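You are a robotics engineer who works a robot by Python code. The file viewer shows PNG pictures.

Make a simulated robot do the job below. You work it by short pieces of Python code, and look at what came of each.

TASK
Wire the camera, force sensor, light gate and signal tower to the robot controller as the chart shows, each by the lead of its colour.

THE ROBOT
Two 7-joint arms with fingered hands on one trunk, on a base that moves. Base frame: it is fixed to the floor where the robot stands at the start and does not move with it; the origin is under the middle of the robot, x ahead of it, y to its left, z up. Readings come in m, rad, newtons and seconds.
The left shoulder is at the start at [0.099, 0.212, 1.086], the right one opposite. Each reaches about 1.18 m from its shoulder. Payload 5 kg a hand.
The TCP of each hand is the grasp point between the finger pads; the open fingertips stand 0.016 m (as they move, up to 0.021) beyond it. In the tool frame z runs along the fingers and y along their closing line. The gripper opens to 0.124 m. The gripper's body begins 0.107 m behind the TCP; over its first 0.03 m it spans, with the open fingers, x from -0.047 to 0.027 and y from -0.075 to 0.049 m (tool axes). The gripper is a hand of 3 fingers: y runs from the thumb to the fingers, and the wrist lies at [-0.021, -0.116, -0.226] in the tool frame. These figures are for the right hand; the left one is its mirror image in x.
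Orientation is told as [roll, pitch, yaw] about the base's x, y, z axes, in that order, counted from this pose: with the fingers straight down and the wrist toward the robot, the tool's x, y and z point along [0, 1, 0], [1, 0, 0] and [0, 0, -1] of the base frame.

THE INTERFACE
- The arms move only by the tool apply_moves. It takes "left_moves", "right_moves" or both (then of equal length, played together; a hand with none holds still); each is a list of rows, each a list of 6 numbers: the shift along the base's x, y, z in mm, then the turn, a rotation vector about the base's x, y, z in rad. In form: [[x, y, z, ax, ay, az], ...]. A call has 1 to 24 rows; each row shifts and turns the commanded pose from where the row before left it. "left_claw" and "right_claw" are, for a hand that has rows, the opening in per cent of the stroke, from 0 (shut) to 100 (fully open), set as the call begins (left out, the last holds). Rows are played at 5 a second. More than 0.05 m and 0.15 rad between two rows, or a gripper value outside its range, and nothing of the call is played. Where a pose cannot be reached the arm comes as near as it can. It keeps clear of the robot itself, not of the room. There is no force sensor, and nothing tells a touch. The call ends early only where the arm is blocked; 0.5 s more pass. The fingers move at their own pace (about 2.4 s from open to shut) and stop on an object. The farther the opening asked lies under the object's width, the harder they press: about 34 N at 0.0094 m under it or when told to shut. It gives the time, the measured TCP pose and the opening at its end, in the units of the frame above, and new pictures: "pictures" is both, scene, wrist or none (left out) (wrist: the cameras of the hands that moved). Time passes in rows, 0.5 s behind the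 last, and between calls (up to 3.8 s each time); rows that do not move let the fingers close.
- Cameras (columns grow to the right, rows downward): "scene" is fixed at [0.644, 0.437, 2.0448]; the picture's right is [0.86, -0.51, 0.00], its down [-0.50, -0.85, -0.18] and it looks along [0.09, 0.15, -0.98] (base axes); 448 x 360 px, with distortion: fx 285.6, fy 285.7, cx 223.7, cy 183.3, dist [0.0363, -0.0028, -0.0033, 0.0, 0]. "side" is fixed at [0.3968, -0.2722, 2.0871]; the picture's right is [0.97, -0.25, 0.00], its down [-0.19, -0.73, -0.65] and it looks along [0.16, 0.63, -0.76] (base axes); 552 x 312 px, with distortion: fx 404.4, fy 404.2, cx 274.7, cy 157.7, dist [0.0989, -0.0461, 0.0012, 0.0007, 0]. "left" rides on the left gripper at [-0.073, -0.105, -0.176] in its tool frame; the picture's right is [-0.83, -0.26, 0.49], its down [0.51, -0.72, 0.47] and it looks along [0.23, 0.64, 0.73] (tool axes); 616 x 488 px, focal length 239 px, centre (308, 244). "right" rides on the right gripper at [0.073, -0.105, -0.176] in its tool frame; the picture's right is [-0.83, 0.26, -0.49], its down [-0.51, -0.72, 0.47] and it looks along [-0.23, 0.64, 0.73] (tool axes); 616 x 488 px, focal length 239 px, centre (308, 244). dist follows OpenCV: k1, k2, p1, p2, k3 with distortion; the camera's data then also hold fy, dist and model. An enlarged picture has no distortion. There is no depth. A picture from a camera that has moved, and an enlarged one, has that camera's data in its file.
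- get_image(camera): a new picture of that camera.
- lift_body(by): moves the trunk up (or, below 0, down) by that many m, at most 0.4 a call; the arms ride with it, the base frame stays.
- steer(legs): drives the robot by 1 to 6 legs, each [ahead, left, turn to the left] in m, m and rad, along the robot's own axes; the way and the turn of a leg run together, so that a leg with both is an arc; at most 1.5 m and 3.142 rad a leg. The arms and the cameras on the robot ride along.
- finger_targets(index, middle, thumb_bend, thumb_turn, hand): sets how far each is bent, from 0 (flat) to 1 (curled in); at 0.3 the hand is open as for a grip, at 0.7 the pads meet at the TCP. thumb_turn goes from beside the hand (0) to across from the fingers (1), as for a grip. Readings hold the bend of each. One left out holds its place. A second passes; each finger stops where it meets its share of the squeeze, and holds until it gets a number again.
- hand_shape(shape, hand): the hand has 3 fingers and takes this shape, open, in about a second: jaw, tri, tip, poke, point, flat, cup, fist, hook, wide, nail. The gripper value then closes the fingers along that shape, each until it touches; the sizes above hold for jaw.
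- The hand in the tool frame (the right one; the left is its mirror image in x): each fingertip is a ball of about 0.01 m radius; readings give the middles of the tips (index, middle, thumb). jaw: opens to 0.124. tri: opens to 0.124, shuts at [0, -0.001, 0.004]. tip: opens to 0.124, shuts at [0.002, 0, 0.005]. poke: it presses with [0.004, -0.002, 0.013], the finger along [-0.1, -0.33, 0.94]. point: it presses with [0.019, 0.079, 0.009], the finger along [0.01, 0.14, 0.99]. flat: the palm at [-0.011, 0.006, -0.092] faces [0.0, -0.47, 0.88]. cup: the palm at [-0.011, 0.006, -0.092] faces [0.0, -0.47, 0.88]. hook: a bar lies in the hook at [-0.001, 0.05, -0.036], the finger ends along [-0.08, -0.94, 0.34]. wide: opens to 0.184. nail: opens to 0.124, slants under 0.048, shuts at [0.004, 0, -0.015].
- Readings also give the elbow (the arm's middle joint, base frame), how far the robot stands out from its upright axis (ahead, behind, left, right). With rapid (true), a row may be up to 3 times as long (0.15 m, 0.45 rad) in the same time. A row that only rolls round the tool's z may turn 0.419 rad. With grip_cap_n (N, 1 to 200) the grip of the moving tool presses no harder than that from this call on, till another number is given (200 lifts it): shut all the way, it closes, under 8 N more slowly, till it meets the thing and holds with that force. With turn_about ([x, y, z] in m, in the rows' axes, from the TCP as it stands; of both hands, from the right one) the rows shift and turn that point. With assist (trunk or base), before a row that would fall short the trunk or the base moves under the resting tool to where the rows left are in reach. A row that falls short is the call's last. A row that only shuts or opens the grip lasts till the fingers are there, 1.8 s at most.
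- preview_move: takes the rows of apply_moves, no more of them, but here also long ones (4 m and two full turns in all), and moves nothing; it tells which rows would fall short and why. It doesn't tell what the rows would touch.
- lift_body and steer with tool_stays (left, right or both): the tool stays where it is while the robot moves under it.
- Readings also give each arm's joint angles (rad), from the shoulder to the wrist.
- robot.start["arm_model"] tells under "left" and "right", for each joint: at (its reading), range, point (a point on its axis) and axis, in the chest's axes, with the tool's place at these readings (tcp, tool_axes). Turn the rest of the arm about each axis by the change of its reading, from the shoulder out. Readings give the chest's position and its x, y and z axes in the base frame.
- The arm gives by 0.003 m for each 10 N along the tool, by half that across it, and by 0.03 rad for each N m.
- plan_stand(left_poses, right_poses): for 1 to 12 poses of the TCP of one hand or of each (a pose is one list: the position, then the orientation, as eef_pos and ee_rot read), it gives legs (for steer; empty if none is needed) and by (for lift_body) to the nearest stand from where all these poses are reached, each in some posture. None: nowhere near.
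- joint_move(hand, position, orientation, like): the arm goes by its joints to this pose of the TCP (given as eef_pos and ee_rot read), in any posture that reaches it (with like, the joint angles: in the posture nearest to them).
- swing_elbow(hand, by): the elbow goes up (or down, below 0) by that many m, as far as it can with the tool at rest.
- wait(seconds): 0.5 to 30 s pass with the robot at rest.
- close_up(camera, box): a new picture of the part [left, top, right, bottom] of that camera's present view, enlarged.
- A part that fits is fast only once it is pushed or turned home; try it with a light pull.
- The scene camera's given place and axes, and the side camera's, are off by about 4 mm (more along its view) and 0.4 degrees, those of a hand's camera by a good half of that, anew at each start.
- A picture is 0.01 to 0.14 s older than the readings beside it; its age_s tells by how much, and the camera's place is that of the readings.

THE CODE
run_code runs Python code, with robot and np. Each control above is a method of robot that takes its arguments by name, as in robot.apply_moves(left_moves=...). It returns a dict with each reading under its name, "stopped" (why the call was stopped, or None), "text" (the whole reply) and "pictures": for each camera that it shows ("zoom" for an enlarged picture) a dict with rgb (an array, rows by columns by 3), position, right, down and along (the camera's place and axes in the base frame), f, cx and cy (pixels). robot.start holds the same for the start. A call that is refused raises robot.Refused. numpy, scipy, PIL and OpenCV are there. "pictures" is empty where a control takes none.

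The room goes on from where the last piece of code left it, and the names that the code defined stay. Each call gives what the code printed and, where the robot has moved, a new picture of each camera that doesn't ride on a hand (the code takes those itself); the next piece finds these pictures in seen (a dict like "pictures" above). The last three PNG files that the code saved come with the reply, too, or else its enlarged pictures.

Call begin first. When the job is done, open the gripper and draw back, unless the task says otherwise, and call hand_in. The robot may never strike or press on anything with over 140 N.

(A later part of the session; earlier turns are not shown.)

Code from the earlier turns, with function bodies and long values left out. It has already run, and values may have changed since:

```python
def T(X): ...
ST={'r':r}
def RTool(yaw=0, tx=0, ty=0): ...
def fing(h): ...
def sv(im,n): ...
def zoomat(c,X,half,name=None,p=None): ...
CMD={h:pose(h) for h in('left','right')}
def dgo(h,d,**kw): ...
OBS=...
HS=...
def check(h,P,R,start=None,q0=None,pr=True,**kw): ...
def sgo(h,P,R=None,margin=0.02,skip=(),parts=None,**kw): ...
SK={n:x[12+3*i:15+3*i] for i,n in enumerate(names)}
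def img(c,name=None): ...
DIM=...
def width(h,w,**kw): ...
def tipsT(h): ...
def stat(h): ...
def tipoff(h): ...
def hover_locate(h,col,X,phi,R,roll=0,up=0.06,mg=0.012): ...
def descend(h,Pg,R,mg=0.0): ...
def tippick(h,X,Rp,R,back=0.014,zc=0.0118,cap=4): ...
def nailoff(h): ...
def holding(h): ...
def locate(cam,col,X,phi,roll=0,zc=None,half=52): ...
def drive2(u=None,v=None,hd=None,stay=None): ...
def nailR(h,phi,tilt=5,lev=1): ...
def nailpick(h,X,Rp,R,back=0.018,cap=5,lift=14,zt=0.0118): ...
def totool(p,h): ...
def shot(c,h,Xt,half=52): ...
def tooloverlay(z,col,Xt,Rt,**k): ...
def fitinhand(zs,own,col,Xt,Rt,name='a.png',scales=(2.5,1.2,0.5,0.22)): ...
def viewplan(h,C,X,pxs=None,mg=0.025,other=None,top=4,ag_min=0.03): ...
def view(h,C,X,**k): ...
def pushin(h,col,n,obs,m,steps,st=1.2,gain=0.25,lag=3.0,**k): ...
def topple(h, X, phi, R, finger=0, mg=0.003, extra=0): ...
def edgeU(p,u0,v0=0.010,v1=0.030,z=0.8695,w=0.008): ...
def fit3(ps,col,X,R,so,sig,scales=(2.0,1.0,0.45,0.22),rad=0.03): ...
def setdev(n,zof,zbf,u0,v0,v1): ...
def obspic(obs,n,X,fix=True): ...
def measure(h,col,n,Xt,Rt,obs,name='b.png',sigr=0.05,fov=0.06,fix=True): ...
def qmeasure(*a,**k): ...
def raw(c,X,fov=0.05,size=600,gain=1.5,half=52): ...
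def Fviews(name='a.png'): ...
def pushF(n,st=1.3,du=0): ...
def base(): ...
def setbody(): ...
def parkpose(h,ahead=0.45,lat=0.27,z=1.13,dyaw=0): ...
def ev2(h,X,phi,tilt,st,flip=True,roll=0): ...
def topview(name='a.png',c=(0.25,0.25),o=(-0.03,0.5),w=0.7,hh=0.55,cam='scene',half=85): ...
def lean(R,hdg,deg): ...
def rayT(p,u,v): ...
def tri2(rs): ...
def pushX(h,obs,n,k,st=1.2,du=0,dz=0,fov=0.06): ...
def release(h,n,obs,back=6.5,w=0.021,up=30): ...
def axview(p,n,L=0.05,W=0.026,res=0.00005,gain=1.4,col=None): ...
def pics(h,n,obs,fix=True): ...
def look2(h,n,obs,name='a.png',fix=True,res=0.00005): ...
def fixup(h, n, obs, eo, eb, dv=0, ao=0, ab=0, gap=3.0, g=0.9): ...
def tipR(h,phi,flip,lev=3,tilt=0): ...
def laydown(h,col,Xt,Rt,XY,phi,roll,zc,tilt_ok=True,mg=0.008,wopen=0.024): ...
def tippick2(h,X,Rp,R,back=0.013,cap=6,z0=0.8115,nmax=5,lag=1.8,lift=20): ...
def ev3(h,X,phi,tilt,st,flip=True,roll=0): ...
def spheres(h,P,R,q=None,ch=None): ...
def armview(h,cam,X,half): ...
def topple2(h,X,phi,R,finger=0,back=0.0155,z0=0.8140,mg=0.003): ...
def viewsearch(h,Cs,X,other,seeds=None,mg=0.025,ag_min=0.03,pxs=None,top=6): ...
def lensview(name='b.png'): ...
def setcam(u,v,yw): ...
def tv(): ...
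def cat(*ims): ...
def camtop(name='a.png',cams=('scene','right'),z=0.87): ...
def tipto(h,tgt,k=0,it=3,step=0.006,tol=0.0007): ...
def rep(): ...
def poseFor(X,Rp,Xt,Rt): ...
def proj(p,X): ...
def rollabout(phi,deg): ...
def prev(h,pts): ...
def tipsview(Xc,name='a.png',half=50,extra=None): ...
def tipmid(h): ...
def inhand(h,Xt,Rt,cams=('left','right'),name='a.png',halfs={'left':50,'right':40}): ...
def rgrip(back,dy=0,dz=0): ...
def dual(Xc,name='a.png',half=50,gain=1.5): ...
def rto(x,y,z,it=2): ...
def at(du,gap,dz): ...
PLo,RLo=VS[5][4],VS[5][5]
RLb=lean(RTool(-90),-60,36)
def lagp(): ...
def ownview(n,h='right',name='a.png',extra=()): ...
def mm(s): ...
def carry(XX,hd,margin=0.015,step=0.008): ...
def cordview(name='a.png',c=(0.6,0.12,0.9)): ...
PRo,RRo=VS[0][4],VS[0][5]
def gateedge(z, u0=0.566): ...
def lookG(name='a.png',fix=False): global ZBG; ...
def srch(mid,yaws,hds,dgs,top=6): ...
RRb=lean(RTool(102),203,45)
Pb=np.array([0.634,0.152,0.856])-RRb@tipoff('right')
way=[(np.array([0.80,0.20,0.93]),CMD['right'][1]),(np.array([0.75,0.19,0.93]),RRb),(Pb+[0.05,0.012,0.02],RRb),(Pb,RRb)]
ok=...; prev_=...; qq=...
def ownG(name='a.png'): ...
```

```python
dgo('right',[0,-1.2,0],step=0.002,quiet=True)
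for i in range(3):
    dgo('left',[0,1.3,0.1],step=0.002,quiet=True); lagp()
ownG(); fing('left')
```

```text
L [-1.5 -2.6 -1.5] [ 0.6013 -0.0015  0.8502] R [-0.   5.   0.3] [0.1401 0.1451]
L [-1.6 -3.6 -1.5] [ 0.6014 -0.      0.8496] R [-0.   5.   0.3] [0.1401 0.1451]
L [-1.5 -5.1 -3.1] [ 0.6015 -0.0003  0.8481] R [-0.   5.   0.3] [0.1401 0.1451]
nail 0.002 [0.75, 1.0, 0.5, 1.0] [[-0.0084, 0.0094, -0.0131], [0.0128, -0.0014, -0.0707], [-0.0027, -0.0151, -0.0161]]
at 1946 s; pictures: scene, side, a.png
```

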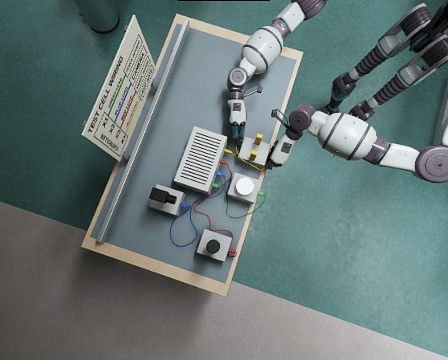

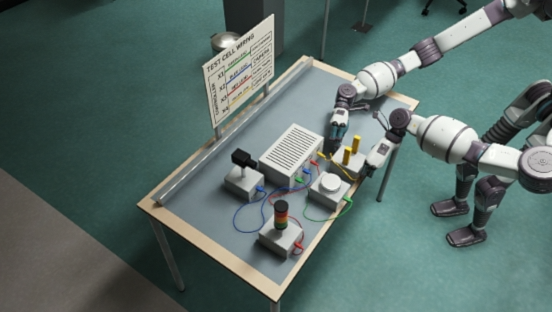

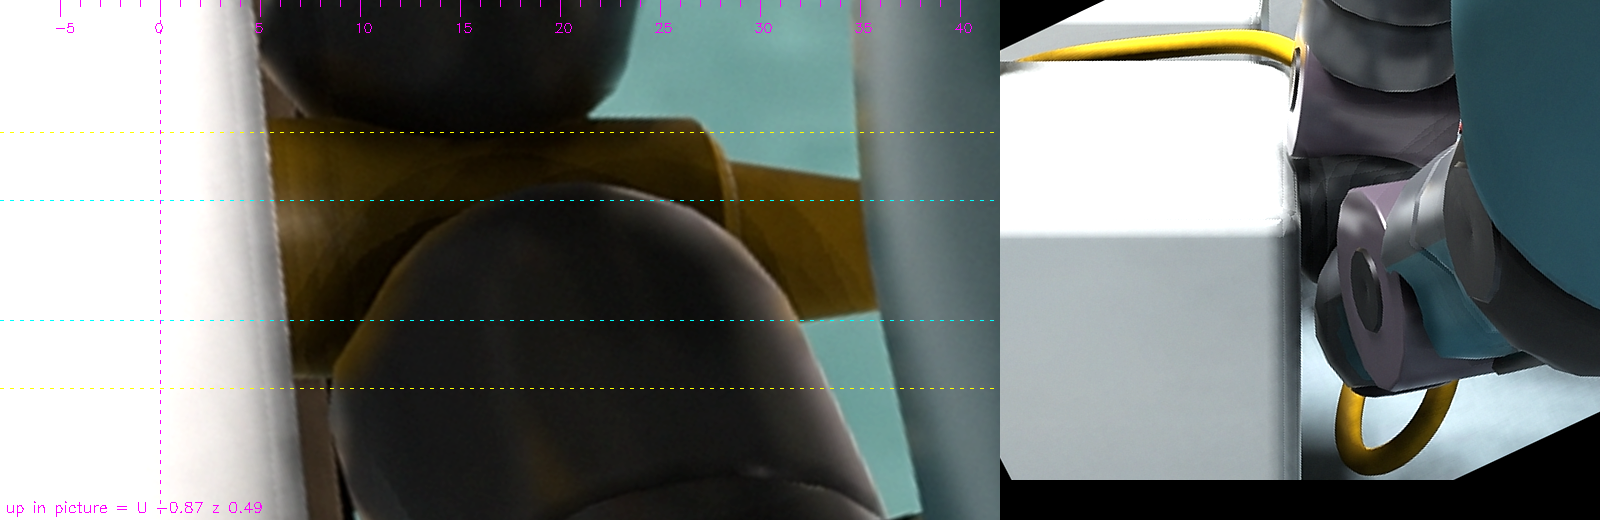

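```python
for i in range(2):
    dgo('right',[0,2.4,0],step=0.002,quiet=True); dgo('left',[0,-2.0,0.3],step=0.002,quiet=True); lagp()
dgo('right',[2,9,2],step=0.004,quiet=True)
for w_ in [(Pb+[0.05,0.012,0.02],RRb),(np.array([0.75,0.19,0.93]),RRb),(np.array([0.80,0.20,0.93]),RRo),(PRo+[0,0.012,0],RRo)]:
    sgo('right',w_[0],w_[1],margin=0.004,step=0.015,quiet=True)
zb=zoomat('right',SK['G']+[0,-0.012,0],32)
a=np.asarray(axview(zb,'G')); lagp()
dgo('left',[0,-3.5,0],step=0.002,quiet=True); lagp()
b=np.asarray(axview(zoomat('right',SK['G']+[0,-0.012,0],32),'G'))
sv(np.vstack([a,b]),'a.png')
```

```text
L [-1.5 -3.2 -3.4] [ 0.6016 -0.0003  0.8481] R [-0.5  3.  -0. ] [0.1405 0.1464]
L [-0.8 -0.5 -1.9] [ 0.6007 -0.0008  0.8501] R [ 0.8  1.6 -0.5] [0.1408 0.1471]
L [-1.3 -0.2 -1.3] [ 0.6002 -0.0004  0.8507] R [1.9 1.4 0.4] [0.1448 0.1459]
L [-2.6  2.4 -0.6] [ 0.5989 -0.0013  0.8514] R [1.8 3.2 0.1] [0.1466 0.1478]
at 1957 s; pictures: scene, side, a.png
```

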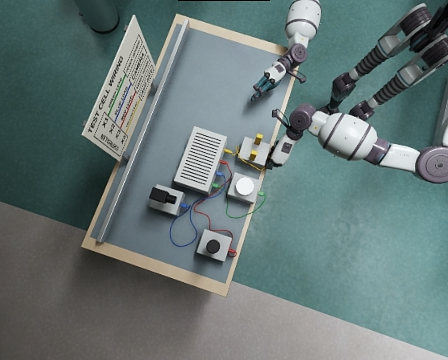

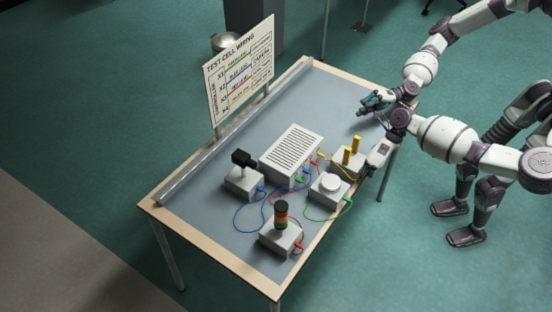

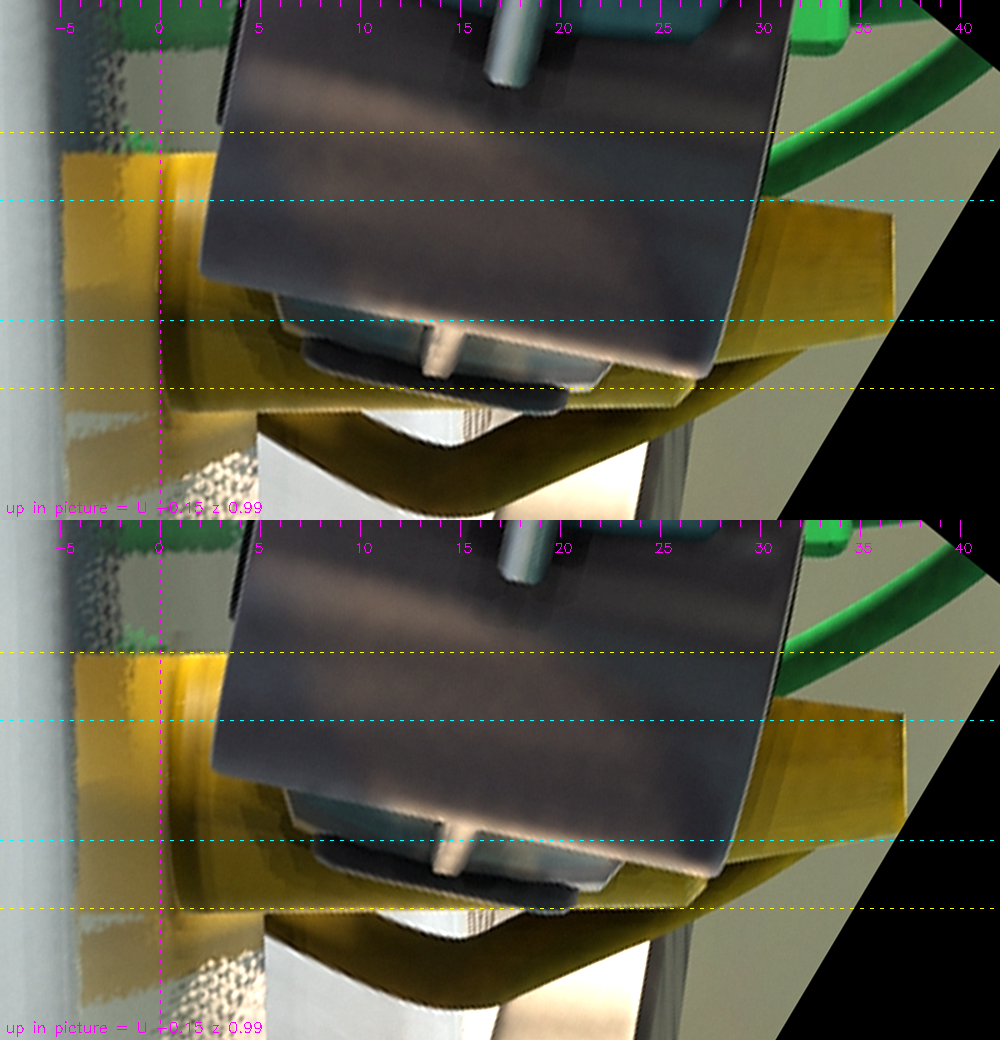

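```python
dgo('left',[0.5,2.0,0],step=0.002,quiet=True)
width('left',0.026); fing('left')
dgo('left',[0,-4,10],step=0.004,quiet=True)
dgo('left',[0,-10,35],step=0.008,quiet=True)
OBS['pG']=('box',[0.6135,-0.004,0.845],[0.0064,0.018,0.0064],0)
b=np.asarray(axview(zoomat('right',SK['G']+[0,-0.015,0],36),'G'))
sv(b,'a.png')
sgo('left',CMD['left'][0]+[0,-0.1,0.12],CMD['left'][1],margin=0.005,quiet=True)
topview('b.png',c=(0.45,0.17),o=(0.08,0.47),w=0.7,hh=0.55,half=95)
```

```text
nail 0.0272 [0.71, 0.93, 0.5, 1.0] [[-0.0048, 0.0226, -0.0139], [0.0127, -0.0037, -0.0565], [-0.0034, -0.0242, -0.0156]]
at 1963 s; pictures: scene, side, a.png, b.png
```

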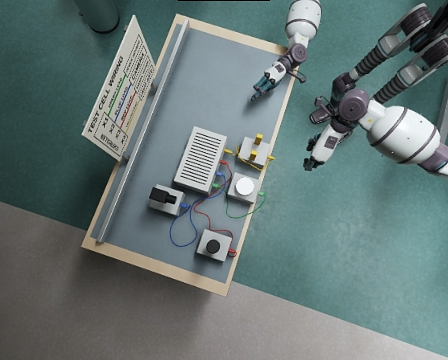

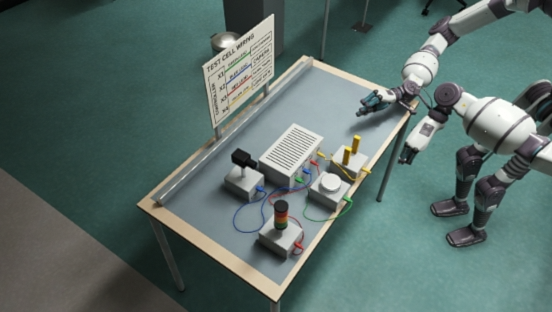

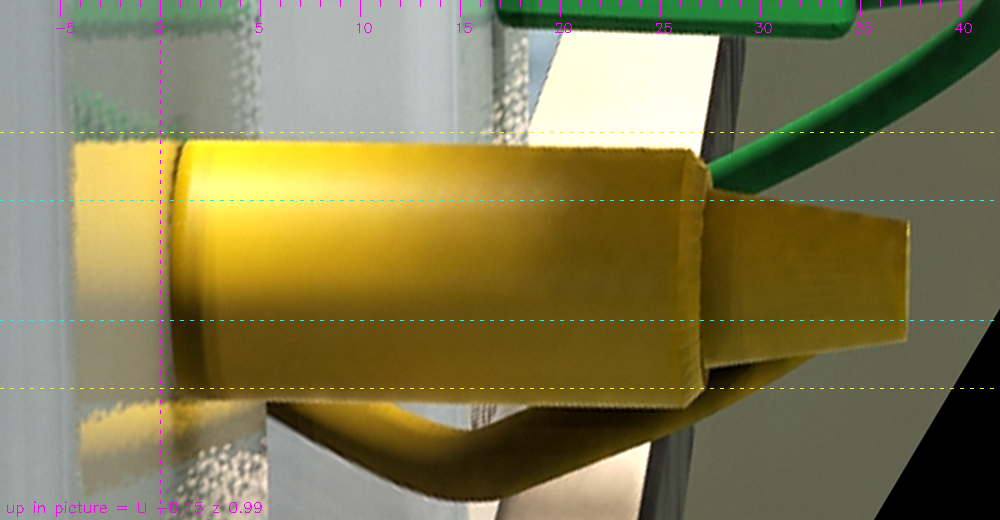

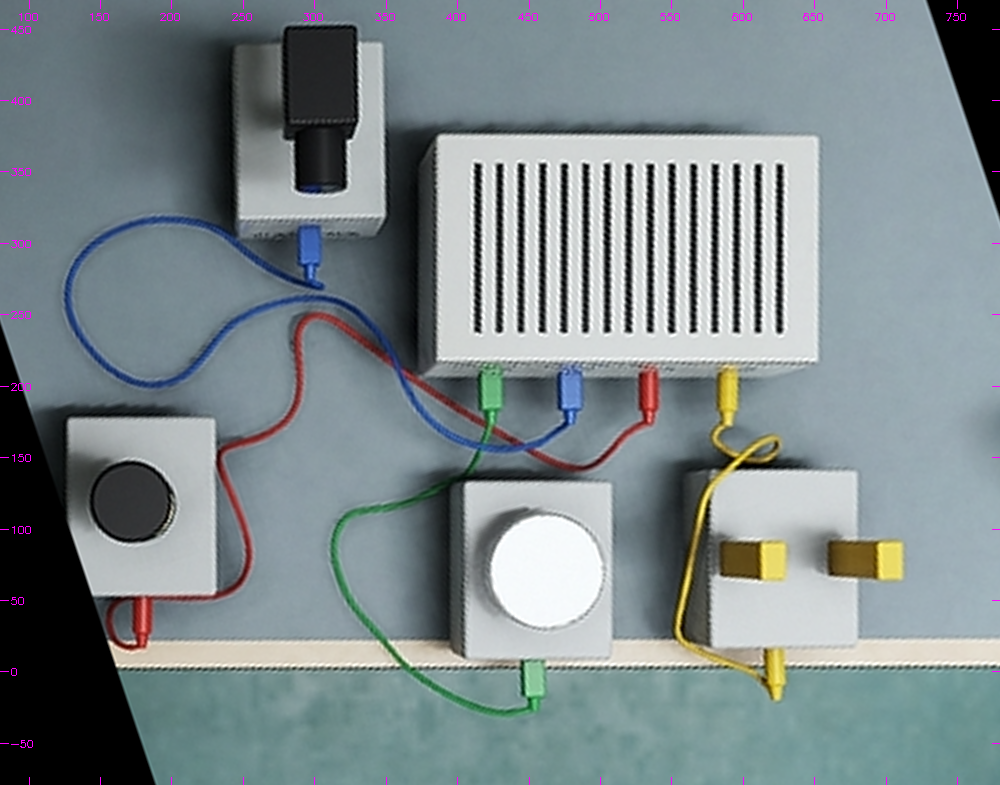

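```python
import inspect
Cs=[[u,v,z] for u in (0.72,0.76) for v in (0.17,0.185) for z in (0.90,0.93,0.96)]
vs=viewsearch('right',Cs,[0.53,0.195,0.845],[],mg=0.03)
p=img('right','a.png')
print(T(p['position']))
```

```text
1.04 [0.76  0.185 0.9  ] (90, 90) -60 [0.61  0.289 1.018] [ 1.09  0.45 -1.1   1.28 -1.63 -0.5   1.3 ] (0.0765, 'table', 'cam') (0.26, 'fore', 'cam')
1.03 [0.76 0.17 0.9 ] (90, 90) -60 [0.618 0.284 1.018] [ 1.07  0.44 -1.09  1.32 -1.49 -0.55  1.13] (0.0765, 'table', 'cam') (0.247, 'fore', 'cam')
1.03 [0.76 0.17 0.9 ] (90, 90) -40 [0.632 0.328 0.977] [ 1.06  0.44 -1.04  1.28 -1.19 -0.55  1.14] (0.0589, 'ctl', 'thumb1') (0.262, 'fore', 'cam')
1.02 [0.76 0.17 0.9 ] (80, 230) -60 [0.584 0.232 1.011] [ 1.2   0.48 -1.28  1.24 -2.07 -0.5   1.99] (0.0648, 'post2', 'palm') (0.233, 'idx4', 'thumb1')
1.02 [0.76 0.17 0.93] (90, 90) -40 [0.623 0.328 0.991] [ 1.15  0.47 -1.13  1.32 -0.87 -0.55  0.88] (0.0723, 'ctl', 'thumb1') (0.236, 'fore', 'cam')
1.02 [0.72 0.17 0.9 ] (90, 90) -60 [0.575 0.287 1.012] [ 1.13  0.36 -1.12  1.19 -1.44 -0.53  1.08] (0.0556, 'gate', 'cam') (0.231, 'fore', 'cam')
[ 0.9625 -0.0226  0.8972]
at 1963 s; pictures: a.png
```

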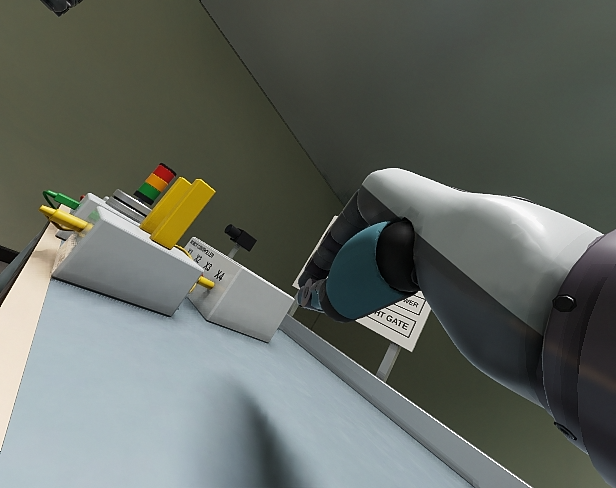

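```python
vs=viewsearch('right',[[0.78,0.18,0.935]],[0.53,0.195,0.845],[],mg=0.04,top=3)
_,C,px,ro,Pv,Rv,q,c,ag=vs[0]
P1=CMD['right'][0]+[0,0,0.13]
check('right',P1,CMD['right'][1])
check('right',Pv+[0,0,0.03],Rv,start=(P1,CMD['right'][1]))
check('right',Pv,Rv,start=(Pv+[0,0,0.03],Rv))
```

```text
1.03 [0.78  0.18  0.935] (90, 90) -40 [0.637 0.331 0.997] [ 1.14  0.51 -1.13  1.35 -0.9  -0.5   0.92] (0.0808, 'ctl', 'tips') (0.251, 'fore', 'cam')
0.99 [0.78  0.18  0.935] (220, 110) -80 [0.595 0.271 1.004] [ 1.32  0.49 -1.43  1.37 -0.73 -0.51  0.29] (0.0593, 'post2', 'palm') (0.199, 'fore', 'cam')
0.99 [0.78  0.18  0.935] (90, 90) -20 [0.657 0.359 0.945] [ 1.16  0.52 -1.15  1.31 -0.58 -0.56  0.97] (0.0429, 'ctl', 'tips') (0.27, 'fore', 'cam')
check right (0.0824, 'table', 'fore') ikerr 0.0000 arms (0.194, 'idx4', 'cam') q [ 0.69  0.79 -0.88  2.09 -0.85 -0.72  1.5 ]
check right (0.11, 'ctl', 'thumb1') ikerr 0.0000 arms (0.189, 'idx4', 'cam') q [ 1.19  0.54 -1.16  1.4  -0.79 -0.53  0.86]
check right (0.0808, 'ctl', 'tips') ikerr 0.0000 arms (0.243, 'fore', 'cam') q [ 1.14  0.51 -1.13  1.35 -0.9  -0.5   0.92]
at 1963 s; pictures: none, as the robot has not moved
```

```python
sgo('right',P1,CMD['right'][1],quiet=True)
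sgo('right',Pv+[0,0,0.03],Rv,quiet=True)
sgo('right',Pv,Rv,quiet=True)
p=img('right');print(T(p['position']))
ims=[]
for n in ['X4','X3','X2','X1']:
    ims.append(axview(zoomat('right',SK[n]+[0,-0.015,0],30),n,res=0.0001))
sv(np.vstack([cat(*ims[:2]),cat(*ims[2:])]),'a.png')
z=zoomat('right',[0.53,0.18,0.845],60,'b.png')
```

```text
[0.7814 0.1802 0.9312]
at 1969 s; pictures: scene, side, a.png, b.png
```

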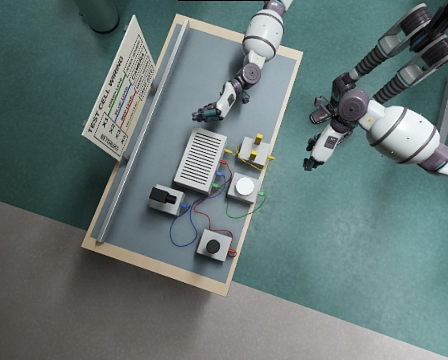

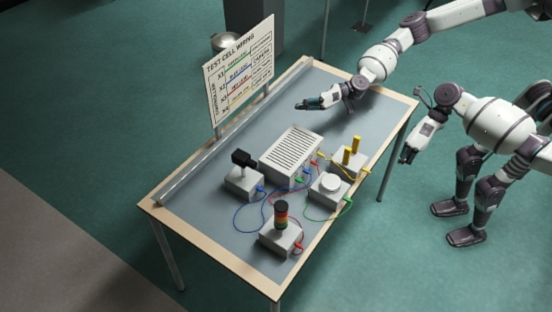

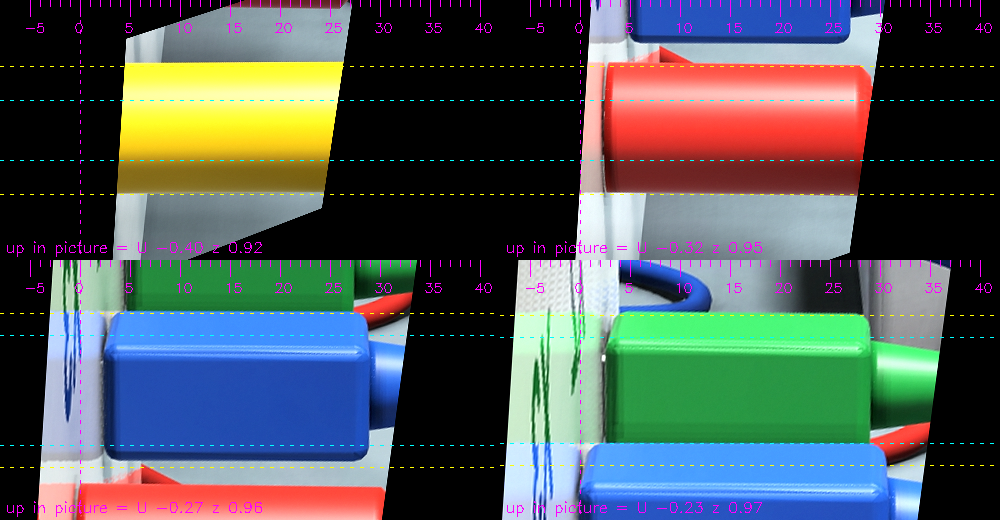

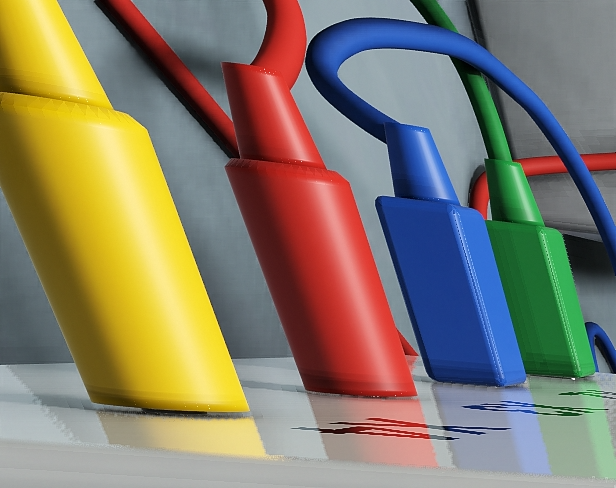

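```python
ims=[]
for n in ['X4','X3','X2','X1']:
    ims.append(axview(zoomat('right',SK[n]+[0,-0.004,0],40),n,L=0.025,W=0.02,res=0.00005))
sv(np.vstack([cat(*ims[:2]),cat(*ims[2:])]),'a.png')
z=zoomat('right',SK['X4']+[-0.01,-0.003,0],30,'b.png')
```

```text
at 1969 s; pictures: a.png, b.png
```

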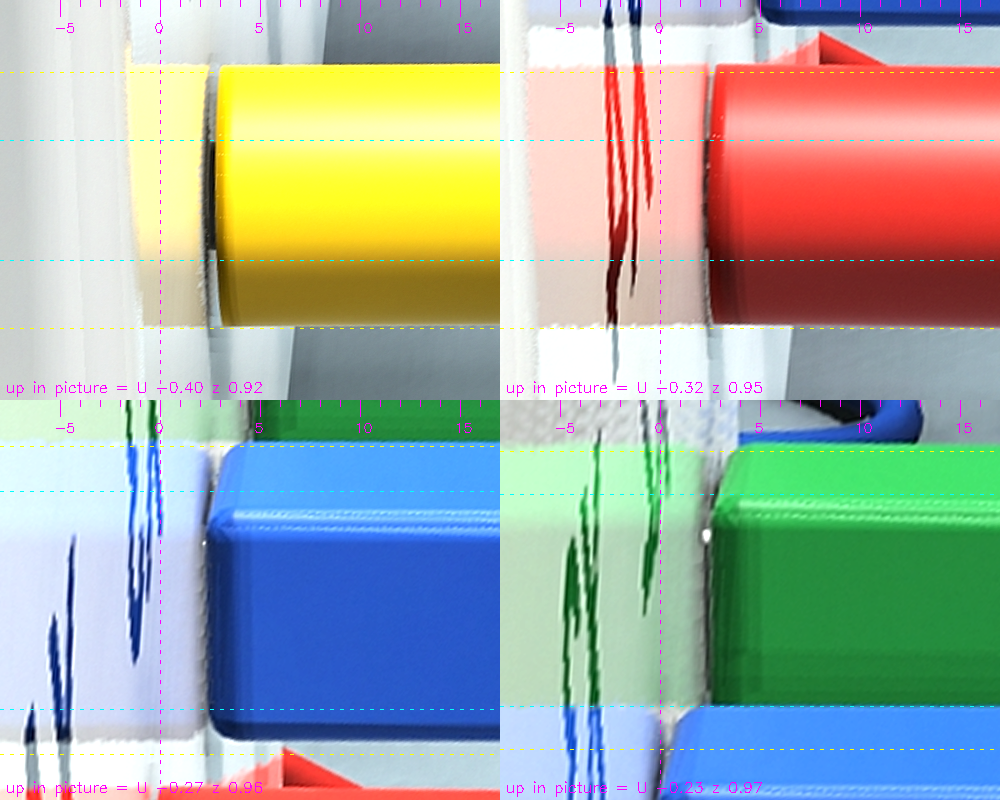

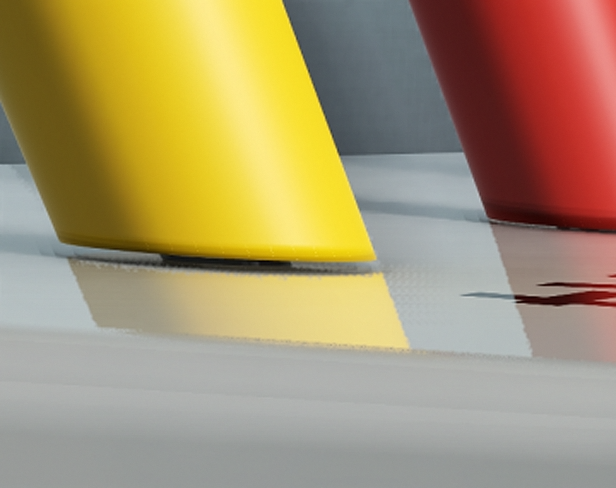

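```python
print('C');vc=viewsearch('right',[[u,0.285,z] for u in (0.40,0.43) for z in (1.0,1.03,1.06)],SK['C'],[],mg=0.04,top=3)
print('F');vf=viewsearch('left',[[u,v,z] for u in (0.36,0.44,0.52) for v in (-0.012,) for z in (0.98,1.02)],SK['F'],[],mg=0.04,top=3)
print('FT right');vt=viewsearch('right',[[u,-0.012,z] for u in (0.72,0.76) for z in (0.93,0.97)],SK['F'],[],mg=0.04,top=3)
```

```text
C
F
1.05 [ 0.52  -0.012  1.02 ] (526, 380) 0 [ 0.372 -0.111  0.898] [ 1.44  0.72 -1.54  1.41  0.28 -1.51  1.85] (0.0832, 'post1', 'cam') (0.233, 'cam', 'idx4')
1.05 [ 0.52  -0.012  1.02 ] (426, 240) -20 [ 0.48  -0.092  0.823] [ 1.33  0.71 -1.36  1.41  0.74 -1.48  2.02] (0.0563, 'pF', 'idx1') (0.235, 'cam', 'idx4')
1.04 [ 0.52  -0.012  0.98 ] (526, 380) 0 [ 0.362 -0.11   0.87 ] [ 1.4   0.69 -1.57  1.35  0.16 -1.49  1.96] (0.0648, 'post1', 'cam') (0.237, 'cam', 'idx4')
FT right
1.05 [ 0.76  -0.012  0.97 ] (90, 90) -20 [0.596 0.094 1.066] [ 1.2   0.43 -1.35  1.68 -0.82 -0.78  0.48] (0.0701, 'post2', 'thumb4') (0.063, 'palm', 'thumb4')
1.05 [ 0.72  -0.012  0.97 ] (90, 90) -20 [0.552 0.095 1.057] [ 1.25  0.35 -1.37  1.56 -0.75 -0.76  0.45] (0.0649, 'post2', 'thumb4') (0.067, 'palm', 'thumb4')
1.04 [ 0.76  -0.012  0.97 ] (90, 90) 0 [0.614 0.139 1.026] [ 1.15  0.43 -1.27  1.66 -0.65 -0.86  0.6 ] (0.05, 'post2', 'thumb3') (0.101, 'fore', 'cam')
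at 1969 s; pictures: none, as the robot has not moved
```

```python
vf=viewsearch('left',[[u,-0.015,z] for u in (0.50,0.54) for z in (1.02,1.06)],[0.40,0.01,0.845],[],mg=0.07,top=3)
for v in vf: check('left',v[4],v[5])
print('C');vc=viewsearch('right',[[u,0.285,z] for u in (0.48,0.52) for z in (1.08,1.12)],SK['C'],[],mg=0.04,top=3)
```

```text
1.05 [ 0.5   -0.015  1.06 ] (526, 380) 0 [ 0.348 -0.113  0.941] [ 1.48  0.75 -1.53  1.42  0.27 -1.51  1.82] (0.1209, 'post1', 'cam') (0.247, 'cam', 'idx4')
1.05 [ 0.5   -0.015  1.06 ] (416, 400) -20 [ 0.356 -0.078  0.912] [ 1.37  0.73 -1.43  1.41  0.19 -1.42  2.23] (0.0764, 'force', 'thumb1') (0.248, 'cam', 'idx4')
1.05 [ 0.54  -0.015  1.06 ] (426, 240) 20 [ 0.408 -0.098  0.91 ] [ 1.5   0.76 -1.51  1.44  0.58 -1.39  1.44] (0.0815, 'pF', 'tips') (0.23, 'cam', 'idx4')
check left (0.1197, 'pF', 'tips') ikerr 0.0000 arms (0.24, 'cam', 'palm') q [ 1.49  0.75 -1.54  1.42  0.28 -1.51  1.83]
check left (0.0764, 'force', 'thumb1') ikerr 0.0000 arms (0.244, 'cam', 'palm') q [ 1.37  0.73 -1.44  1.41  0.2  -1.42  2.23]
check left (0.0815, 'pF', 'tips') ikerr 0.0000 arms (0.229, 'cam', 'palm') q [ 1.5   0.76 -1.51  1.44  0.58 -1.39  1.44]
C
at 1969 s; pictures: none, as the robot has not moved
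```

```python
sgo('left',vf[0][4],vf[0][5],quiet=True)
p=img('left','c.png');print(T(p['position']))
ims=[]
for n in ['F','G','T']:
    try: ims.append(axview(zoomat('left',SK[n]+[0,-0.004,0],35),n,L=0.04,W=0.024,res=0.00008))
    except Exception as e: print(n,e)
sv(np.vstack(ims),'a.png')
```

```text
[ 0.5006 -0.0156  1.0571]
at 1971 s; pictures: scene, side, c.png, a.png
```

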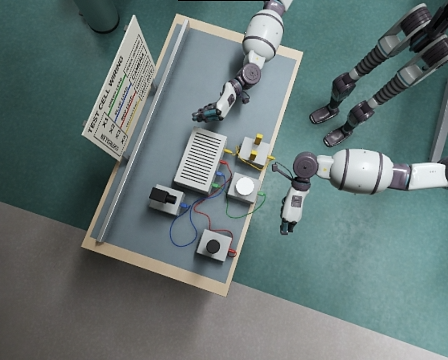

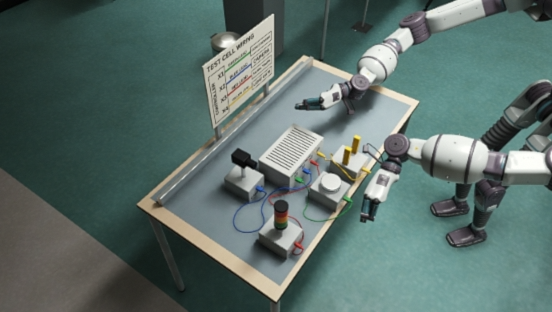

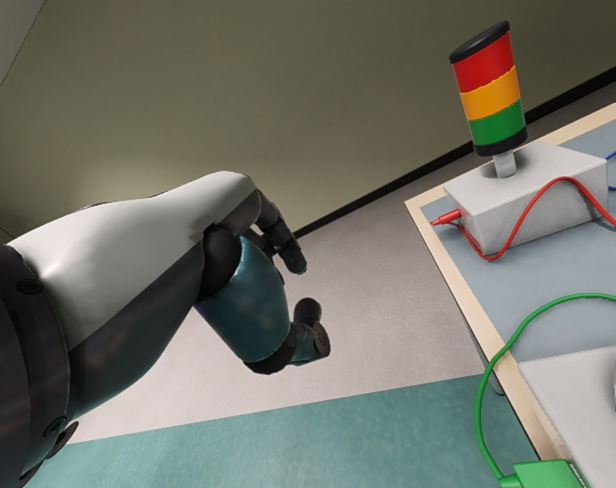

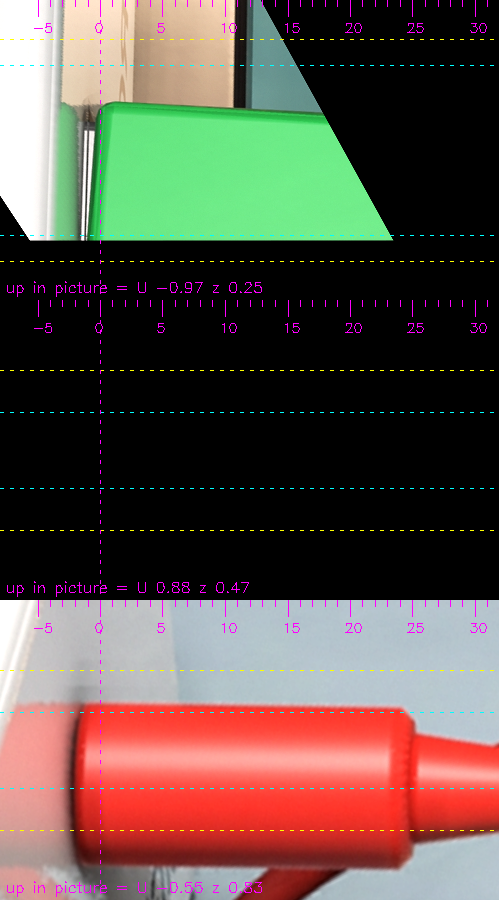

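```python
vf=viewsearch('left',[[u,v,z] for u in (0.45,0.48) for v in (-0.003,) for z in (1.0,1.03)],SK['F'],[],mg=0.04,top=3,pxs=[(200,400),(190,240),(220,300)])
for v in vf: check('left',v[4],v[5])
```

```text
1.04 [ 0.48  -0.003  1.03 ] (416, 400) 0 [ 0.36  -0.057  0.859] [ 1.39  0.7  -1.44  1.26  0.45 -1.19  1.87] (0.0458, 'pF', 'thumb1') (0.248, 'cam', 'idx4')
1.04 [ 0.48  -0.003  1.03 ] (426, 240) 0 [ 0.446 -0.1    0.84 ] [ 1.42  0.68 -1.38  1.2   0.95 -1.43  1.44] (0.0546, 'pF', 'thumb1') (0.248, 'cam', 'idx4')
1.03 [ 0.48  -0.003  1.   ] (426, 240) -20 [ 0.474 -0.092  0.803] [ 1.32  0.66 -1.3   1.23  0.89 -1.48  1.81] (0.0493, 'pF', 'thumb3') (0.25, 'cam', 'idx4')
check left (0.0458, 'pF', 'thumb1') ikerr 0.0000 arms (0.245, 'cam', 'idx4') q [ 1.39  0.7  -1.43  1.26  0.45 -1.19  1.87]
check left (0.0546, 'pF', 'thumb1') ikerr 0.0000 arms (0.245, 'cam', 'idx4') q [ 1.41  0.67 -1.37  1.2   0.94 -1.44  1.43]
check left (0.0466, 'pF', 'thumb1') ikerr 0.0000 arms (0.238, 'cam', 'idx4') q [ 1.32  0.66 -1.29  1.23  0.89 -1.48  1.81]
at 1971 s; pictures: none, as the robot has not moved
```

```python
sgo('left',vf[1][4]+[0,-0.005,0.07],vf[1][5],quiet=True)
sgo('left',vf[1][4]+[0,-0.0,0.03],vf[1][5],quiet=True)
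p=img('left','c.png');print(T(p['position']))
z=zoomat('left',SK['F']+[0.003,-0.008,0],30,'b.png')
sv(axview(z,'F',L=0.045,W=0.03,res=0.00005),'a.png')
```

```text
[ 0.4784 -0.0031  1.0611]
at 1974 s; pictures: scene, side, c.png, b.png, a.png
```

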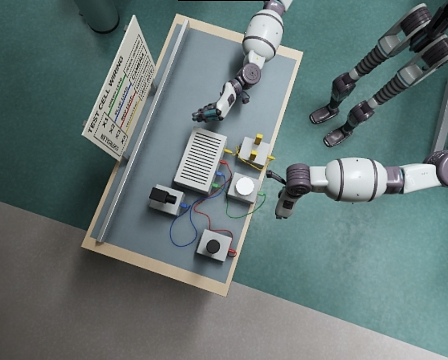

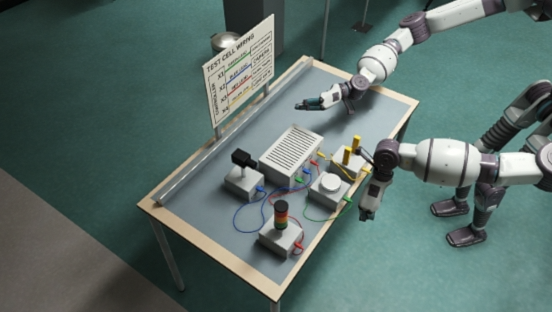

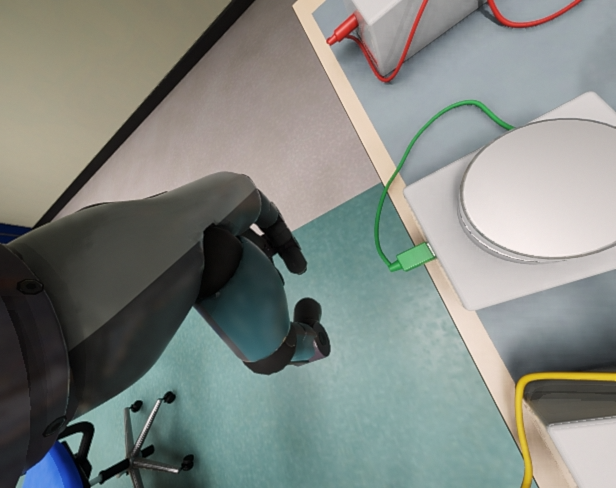

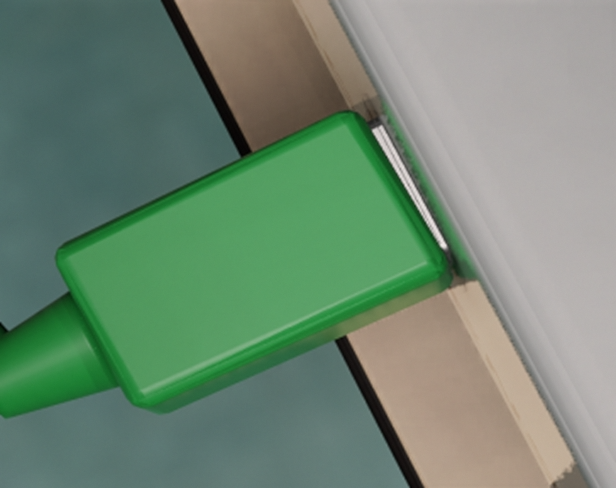

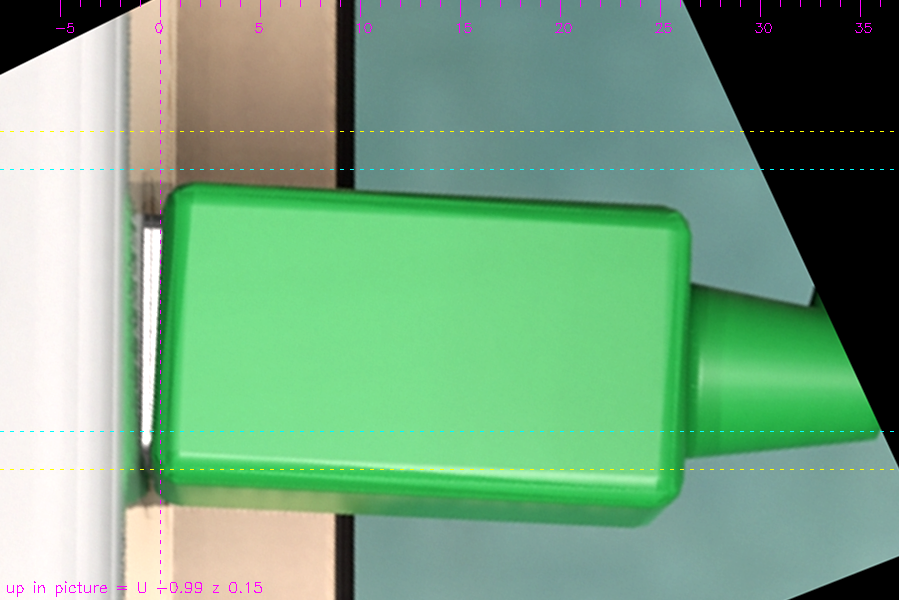

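```python
fs=[k for k,v in globals().items() if inspect.isfunction(v)]
print(fs)
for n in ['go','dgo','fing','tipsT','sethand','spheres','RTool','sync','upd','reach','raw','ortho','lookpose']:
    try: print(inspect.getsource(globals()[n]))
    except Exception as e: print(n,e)
print(DIM)
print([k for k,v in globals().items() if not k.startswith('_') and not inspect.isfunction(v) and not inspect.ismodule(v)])
```

```text
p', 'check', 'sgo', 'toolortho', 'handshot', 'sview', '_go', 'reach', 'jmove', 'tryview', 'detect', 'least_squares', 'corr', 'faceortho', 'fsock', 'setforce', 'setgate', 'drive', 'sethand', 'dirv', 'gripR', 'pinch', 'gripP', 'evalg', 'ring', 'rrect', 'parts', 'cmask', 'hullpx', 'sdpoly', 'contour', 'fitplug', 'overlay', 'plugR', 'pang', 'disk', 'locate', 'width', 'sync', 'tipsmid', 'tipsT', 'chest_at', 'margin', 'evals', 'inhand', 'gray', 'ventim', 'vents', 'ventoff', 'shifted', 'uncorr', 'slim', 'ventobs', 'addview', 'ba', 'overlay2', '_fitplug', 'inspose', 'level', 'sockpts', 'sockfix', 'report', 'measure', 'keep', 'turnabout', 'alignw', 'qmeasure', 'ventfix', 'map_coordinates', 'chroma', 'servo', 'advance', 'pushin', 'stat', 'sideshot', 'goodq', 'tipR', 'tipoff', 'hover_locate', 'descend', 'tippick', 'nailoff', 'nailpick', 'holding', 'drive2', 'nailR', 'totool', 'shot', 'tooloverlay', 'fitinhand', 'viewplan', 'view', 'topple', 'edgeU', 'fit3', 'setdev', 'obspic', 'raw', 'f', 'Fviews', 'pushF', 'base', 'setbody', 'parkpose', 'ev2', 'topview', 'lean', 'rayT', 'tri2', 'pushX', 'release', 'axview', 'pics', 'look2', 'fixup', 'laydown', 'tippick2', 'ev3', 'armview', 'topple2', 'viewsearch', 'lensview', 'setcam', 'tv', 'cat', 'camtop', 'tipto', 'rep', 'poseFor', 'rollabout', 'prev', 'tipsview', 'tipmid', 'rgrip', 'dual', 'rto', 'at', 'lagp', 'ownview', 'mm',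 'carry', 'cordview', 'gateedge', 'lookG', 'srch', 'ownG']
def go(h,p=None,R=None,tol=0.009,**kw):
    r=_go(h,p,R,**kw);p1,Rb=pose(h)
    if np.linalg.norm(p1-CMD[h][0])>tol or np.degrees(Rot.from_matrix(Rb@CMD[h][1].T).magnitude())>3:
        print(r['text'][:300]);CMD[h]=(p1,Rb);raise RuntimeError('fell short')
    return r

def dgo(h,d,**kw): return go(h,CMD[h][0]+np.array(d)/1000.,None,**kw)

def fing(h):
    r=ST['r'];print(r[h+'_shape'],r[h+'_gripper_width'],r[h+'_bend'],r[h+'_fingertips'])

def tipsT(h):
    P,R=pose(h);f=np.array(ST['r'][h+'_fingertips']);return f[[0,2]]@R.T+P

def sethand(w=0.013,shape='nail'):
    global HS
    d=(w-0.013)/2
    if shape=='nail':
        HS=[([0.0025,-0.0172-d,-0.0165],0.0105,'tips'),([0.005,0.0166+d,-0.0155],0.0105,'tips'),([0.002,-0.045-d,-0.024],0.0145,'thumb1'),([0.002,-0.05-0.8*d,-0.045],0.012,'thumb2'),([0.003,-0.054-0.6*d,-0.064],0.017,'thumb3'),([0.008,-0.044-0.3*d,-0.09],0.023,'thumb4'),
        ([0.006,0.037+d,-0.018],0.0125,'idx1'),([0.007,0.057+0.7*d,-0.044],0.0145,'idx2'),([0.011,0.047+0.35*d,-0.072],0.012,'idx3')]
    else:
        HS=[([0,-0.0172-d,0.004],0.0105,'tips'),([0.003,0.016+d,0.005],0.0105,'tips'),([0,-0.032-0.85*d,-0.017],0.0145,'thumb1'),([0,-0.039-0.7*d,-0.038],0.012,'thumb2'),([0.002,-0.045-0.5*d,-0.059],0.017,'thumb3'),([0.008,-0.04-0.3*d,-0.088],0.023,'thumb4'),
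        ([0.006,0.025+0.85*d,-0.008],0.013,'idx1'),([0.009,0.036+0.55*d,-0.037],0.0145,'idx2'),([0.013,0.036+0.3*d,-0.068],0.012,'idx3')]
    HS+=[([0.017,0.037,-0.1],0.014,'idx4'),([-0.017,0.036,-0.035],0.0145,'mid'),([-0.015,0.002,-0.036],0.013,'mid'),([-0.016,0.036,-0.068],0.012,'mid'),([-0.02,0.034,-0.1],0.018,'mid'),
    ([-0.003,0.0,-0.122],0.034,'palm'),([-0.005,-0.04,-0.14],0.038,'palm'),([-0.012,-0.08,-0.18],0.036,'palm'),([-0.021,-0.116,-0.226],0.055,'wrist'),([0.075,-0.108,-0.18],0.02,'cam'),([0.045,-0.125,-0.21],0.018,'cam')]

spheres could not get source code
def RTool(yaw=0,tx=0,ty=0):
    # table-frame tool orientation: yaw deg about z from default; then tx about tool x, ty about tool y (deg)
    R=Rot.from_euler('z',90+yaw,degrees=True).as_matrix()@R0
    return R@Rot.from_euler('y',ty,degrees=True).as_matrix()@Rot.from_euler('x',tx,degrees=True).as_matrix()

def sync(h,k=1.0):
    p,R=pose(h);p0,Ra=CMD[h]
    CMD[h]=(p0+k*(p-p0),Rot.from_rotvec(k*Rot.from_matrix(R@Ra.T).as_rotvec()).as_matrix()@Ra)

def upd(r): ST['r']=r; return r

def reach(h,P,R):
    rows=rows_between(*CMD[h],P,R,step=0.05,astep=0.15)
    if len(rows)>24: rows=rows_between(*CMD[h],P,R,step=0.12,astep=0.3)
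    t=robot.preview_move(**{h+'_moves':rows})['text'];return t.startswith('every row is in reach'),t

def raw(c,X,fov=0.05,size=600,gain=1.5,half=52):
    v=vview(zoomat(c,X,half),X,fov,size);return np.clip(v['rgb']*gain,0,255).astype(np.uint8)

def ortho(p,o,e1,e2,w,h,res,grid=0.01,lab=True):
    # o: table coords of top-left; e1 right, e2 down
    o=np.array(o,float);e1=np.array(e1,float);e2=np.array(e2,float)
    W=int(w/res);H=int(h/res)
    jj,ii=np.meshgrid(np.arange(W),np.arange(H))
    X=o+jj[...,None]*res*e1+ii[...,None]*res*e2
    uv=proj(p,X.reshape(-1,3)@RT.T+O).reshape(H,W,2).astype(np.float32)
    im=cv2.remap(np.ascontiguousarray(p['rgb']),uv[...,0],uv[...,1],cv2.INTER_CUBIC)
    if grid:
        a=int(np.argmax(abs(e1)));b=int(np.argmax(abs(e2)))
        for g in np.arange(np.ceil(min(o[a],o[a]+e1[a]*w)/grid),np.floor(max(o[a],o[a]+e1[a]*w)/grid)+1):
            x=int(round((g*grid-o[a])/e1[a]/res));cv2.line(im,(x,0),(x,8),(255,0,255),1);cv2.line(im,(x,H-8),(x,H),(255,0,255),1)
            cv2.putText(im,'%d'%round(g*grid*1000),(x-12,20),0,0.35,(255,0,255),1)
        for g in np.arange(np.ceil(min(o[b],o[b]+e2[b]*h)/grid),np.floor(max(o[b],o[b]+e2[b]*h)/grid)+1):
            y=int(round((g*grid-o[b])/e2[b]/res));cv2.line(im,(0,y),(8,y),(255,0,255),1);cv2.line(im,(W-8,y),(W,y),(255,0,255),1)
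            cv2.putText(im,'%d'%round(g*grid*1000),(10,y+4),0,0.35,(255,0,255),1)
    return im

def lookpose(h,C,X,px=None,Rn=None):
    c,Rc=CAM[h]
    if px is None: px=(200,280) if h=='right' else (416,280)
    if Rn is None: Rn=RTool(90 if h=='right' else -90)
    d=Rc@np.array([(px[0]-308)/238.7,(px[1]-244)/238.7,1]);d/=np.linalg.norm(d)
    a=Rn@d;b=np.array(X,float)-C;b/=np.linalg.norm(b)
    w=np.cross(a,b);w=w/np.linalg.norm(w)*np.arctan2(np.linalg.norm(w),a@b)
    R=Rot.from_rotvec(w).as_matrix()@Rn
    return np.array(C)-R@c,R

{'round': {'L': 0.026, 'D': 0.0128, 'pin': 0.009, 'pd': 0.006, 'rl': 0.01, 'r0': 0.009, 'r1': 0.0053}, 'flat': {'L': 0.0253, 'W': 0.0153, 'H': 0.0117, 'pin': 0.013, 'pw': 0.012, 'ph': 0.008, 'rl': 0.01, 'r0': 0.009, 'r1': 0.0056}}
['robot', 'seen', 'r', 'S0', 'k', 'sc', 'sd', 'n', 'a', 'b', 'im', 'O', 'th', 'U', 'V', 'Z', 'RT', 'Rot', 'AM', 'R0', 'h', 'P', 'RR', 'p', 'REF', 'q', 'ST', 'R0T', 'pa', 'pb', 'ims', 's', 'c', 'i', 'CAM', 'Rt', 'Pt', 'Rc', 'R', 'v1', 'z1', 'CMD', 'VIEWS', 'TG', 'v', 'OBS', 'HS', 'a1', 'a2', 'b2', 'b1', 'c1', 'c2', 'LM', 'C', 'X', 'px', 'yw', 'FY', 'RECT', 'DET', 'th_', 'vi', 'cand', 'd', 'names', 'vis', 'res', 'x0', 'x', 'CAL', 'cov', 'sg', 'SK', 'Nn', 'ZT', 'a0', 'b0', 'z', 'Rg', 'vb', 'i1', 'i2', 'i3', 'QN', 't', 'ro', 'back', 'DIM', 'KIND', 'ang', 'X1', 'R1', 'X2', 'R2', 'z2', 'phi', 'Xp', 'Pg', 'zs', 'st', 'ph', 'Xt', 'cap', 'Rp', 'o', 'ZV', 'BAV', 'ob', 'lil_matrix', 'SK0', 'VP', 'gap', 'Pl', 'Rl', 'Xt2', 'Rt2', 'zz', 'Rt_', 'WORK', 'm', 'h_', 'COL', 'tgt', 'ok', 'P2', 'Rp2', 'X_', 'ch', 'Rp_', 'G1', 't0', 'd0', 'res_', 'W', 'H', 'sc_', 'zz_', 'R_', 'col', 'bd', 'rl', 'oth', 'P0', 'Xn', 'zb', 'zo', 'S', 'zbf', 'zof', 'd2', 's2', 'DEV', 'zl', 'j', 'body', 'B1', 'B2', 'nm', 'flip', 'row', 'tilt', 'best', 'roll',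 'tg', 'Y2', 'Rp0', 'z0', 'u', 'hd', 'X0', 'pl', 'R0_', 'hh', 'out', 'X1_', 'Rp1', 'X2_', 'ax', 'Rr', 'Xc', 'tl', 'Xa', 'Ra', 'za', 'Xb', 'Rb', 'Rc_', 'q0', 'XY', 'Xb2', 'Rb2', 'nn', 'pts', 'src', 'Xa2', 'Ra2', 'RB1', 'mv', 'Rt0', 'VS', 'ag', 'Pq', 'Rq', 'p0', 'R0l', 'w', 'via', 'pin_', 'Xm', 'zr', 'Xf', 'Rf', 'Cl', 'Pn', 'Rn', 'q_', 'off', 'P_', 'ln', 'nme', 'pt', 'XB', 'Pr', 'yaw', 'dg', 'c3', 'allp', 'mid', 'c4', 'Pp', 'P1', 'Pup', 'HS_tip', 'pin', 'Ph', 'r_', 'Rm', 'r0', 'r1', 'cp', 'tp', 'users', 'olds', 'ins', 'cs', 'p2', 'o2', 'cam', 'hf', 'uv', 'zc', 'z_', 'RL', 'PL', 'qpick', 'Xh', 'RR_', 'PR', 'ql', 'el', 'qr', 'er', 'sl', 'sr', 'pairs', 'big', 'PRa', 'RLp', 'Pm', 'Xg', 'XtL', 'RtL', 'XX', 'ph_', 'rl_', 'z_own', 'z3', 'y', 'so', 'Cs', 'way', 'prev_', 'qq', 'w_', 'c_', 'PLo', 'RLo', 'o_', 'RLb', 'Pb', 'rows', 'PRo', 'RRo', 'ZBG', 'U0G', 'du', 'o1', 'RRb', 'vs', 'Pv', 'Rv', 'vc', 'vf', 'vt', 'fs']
at 1974 s; pictures: none, as the robot has not moved
```

```python
fing('left');fing('right')
print(HS[:2]);print(tipsT('left'),tipsT('right'))
print('PLo',PLo,RLo,'PRo',PRo,RRo,'RRb',RRb,'RLb',RLb,'Pb',Pb)
```

```text
nail 0.0273 [0.71, 0.93, 0.5, 1.0] [[-0.0048, 0.0226, -0.0139], [0.0127, -0.0037, -0.0565], [-0.0034, -0.0242, -0.0156]]
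tip 0.0 [0.7, 1.0, 0.7, 1.0] [[0.004, 0.0075, 0.0047], [-0.0137, -0.0034, -0.0709], [-0.0015, -0.0061, 0.0028]]
[([0, -0.0117, 0.004], 0.0105, 'tips'), ([0.003, 0.0105, 0.005], 0.0105, 'tips')]
[[ 0.4186 -0.0979  0.8765]
 [ 0.4622 -0.0926  0.893 ]] [[0.6238 0.3322 0.995 ]
 [0.6376 0.337  0.9931]]
PLo [0.126  0.3995 0.9546] [[-0.4697  0.4808  0.7404]
 [ 0.8128 -0.0919  0.5753]
 [ 0.3446  0.872  -0.3476]] PRo [0.8204 0.1311 0.9139] [[-0.5076 -0.4376 -0.7421]
 [-0.859   0.1908  0.4751]
 [-0.0663  0.8787 -0.4728]] RRb [[ 0.2594 -0.7135 -0.6509]
 [-0.9563 -0.0956 -0.2763]
 [ 0.1349  0.6941 -0.7071]] RLb [[ 0.0827  0.9523  0.2939]
 [ 0.8568  0.0827 -0.509 ]
 [-0.509   0.2939 -0.809 ]] Pb [0.6359 0.1542 0.859 ]
at 1974 s; pictures: none, as the robot has not moved
```

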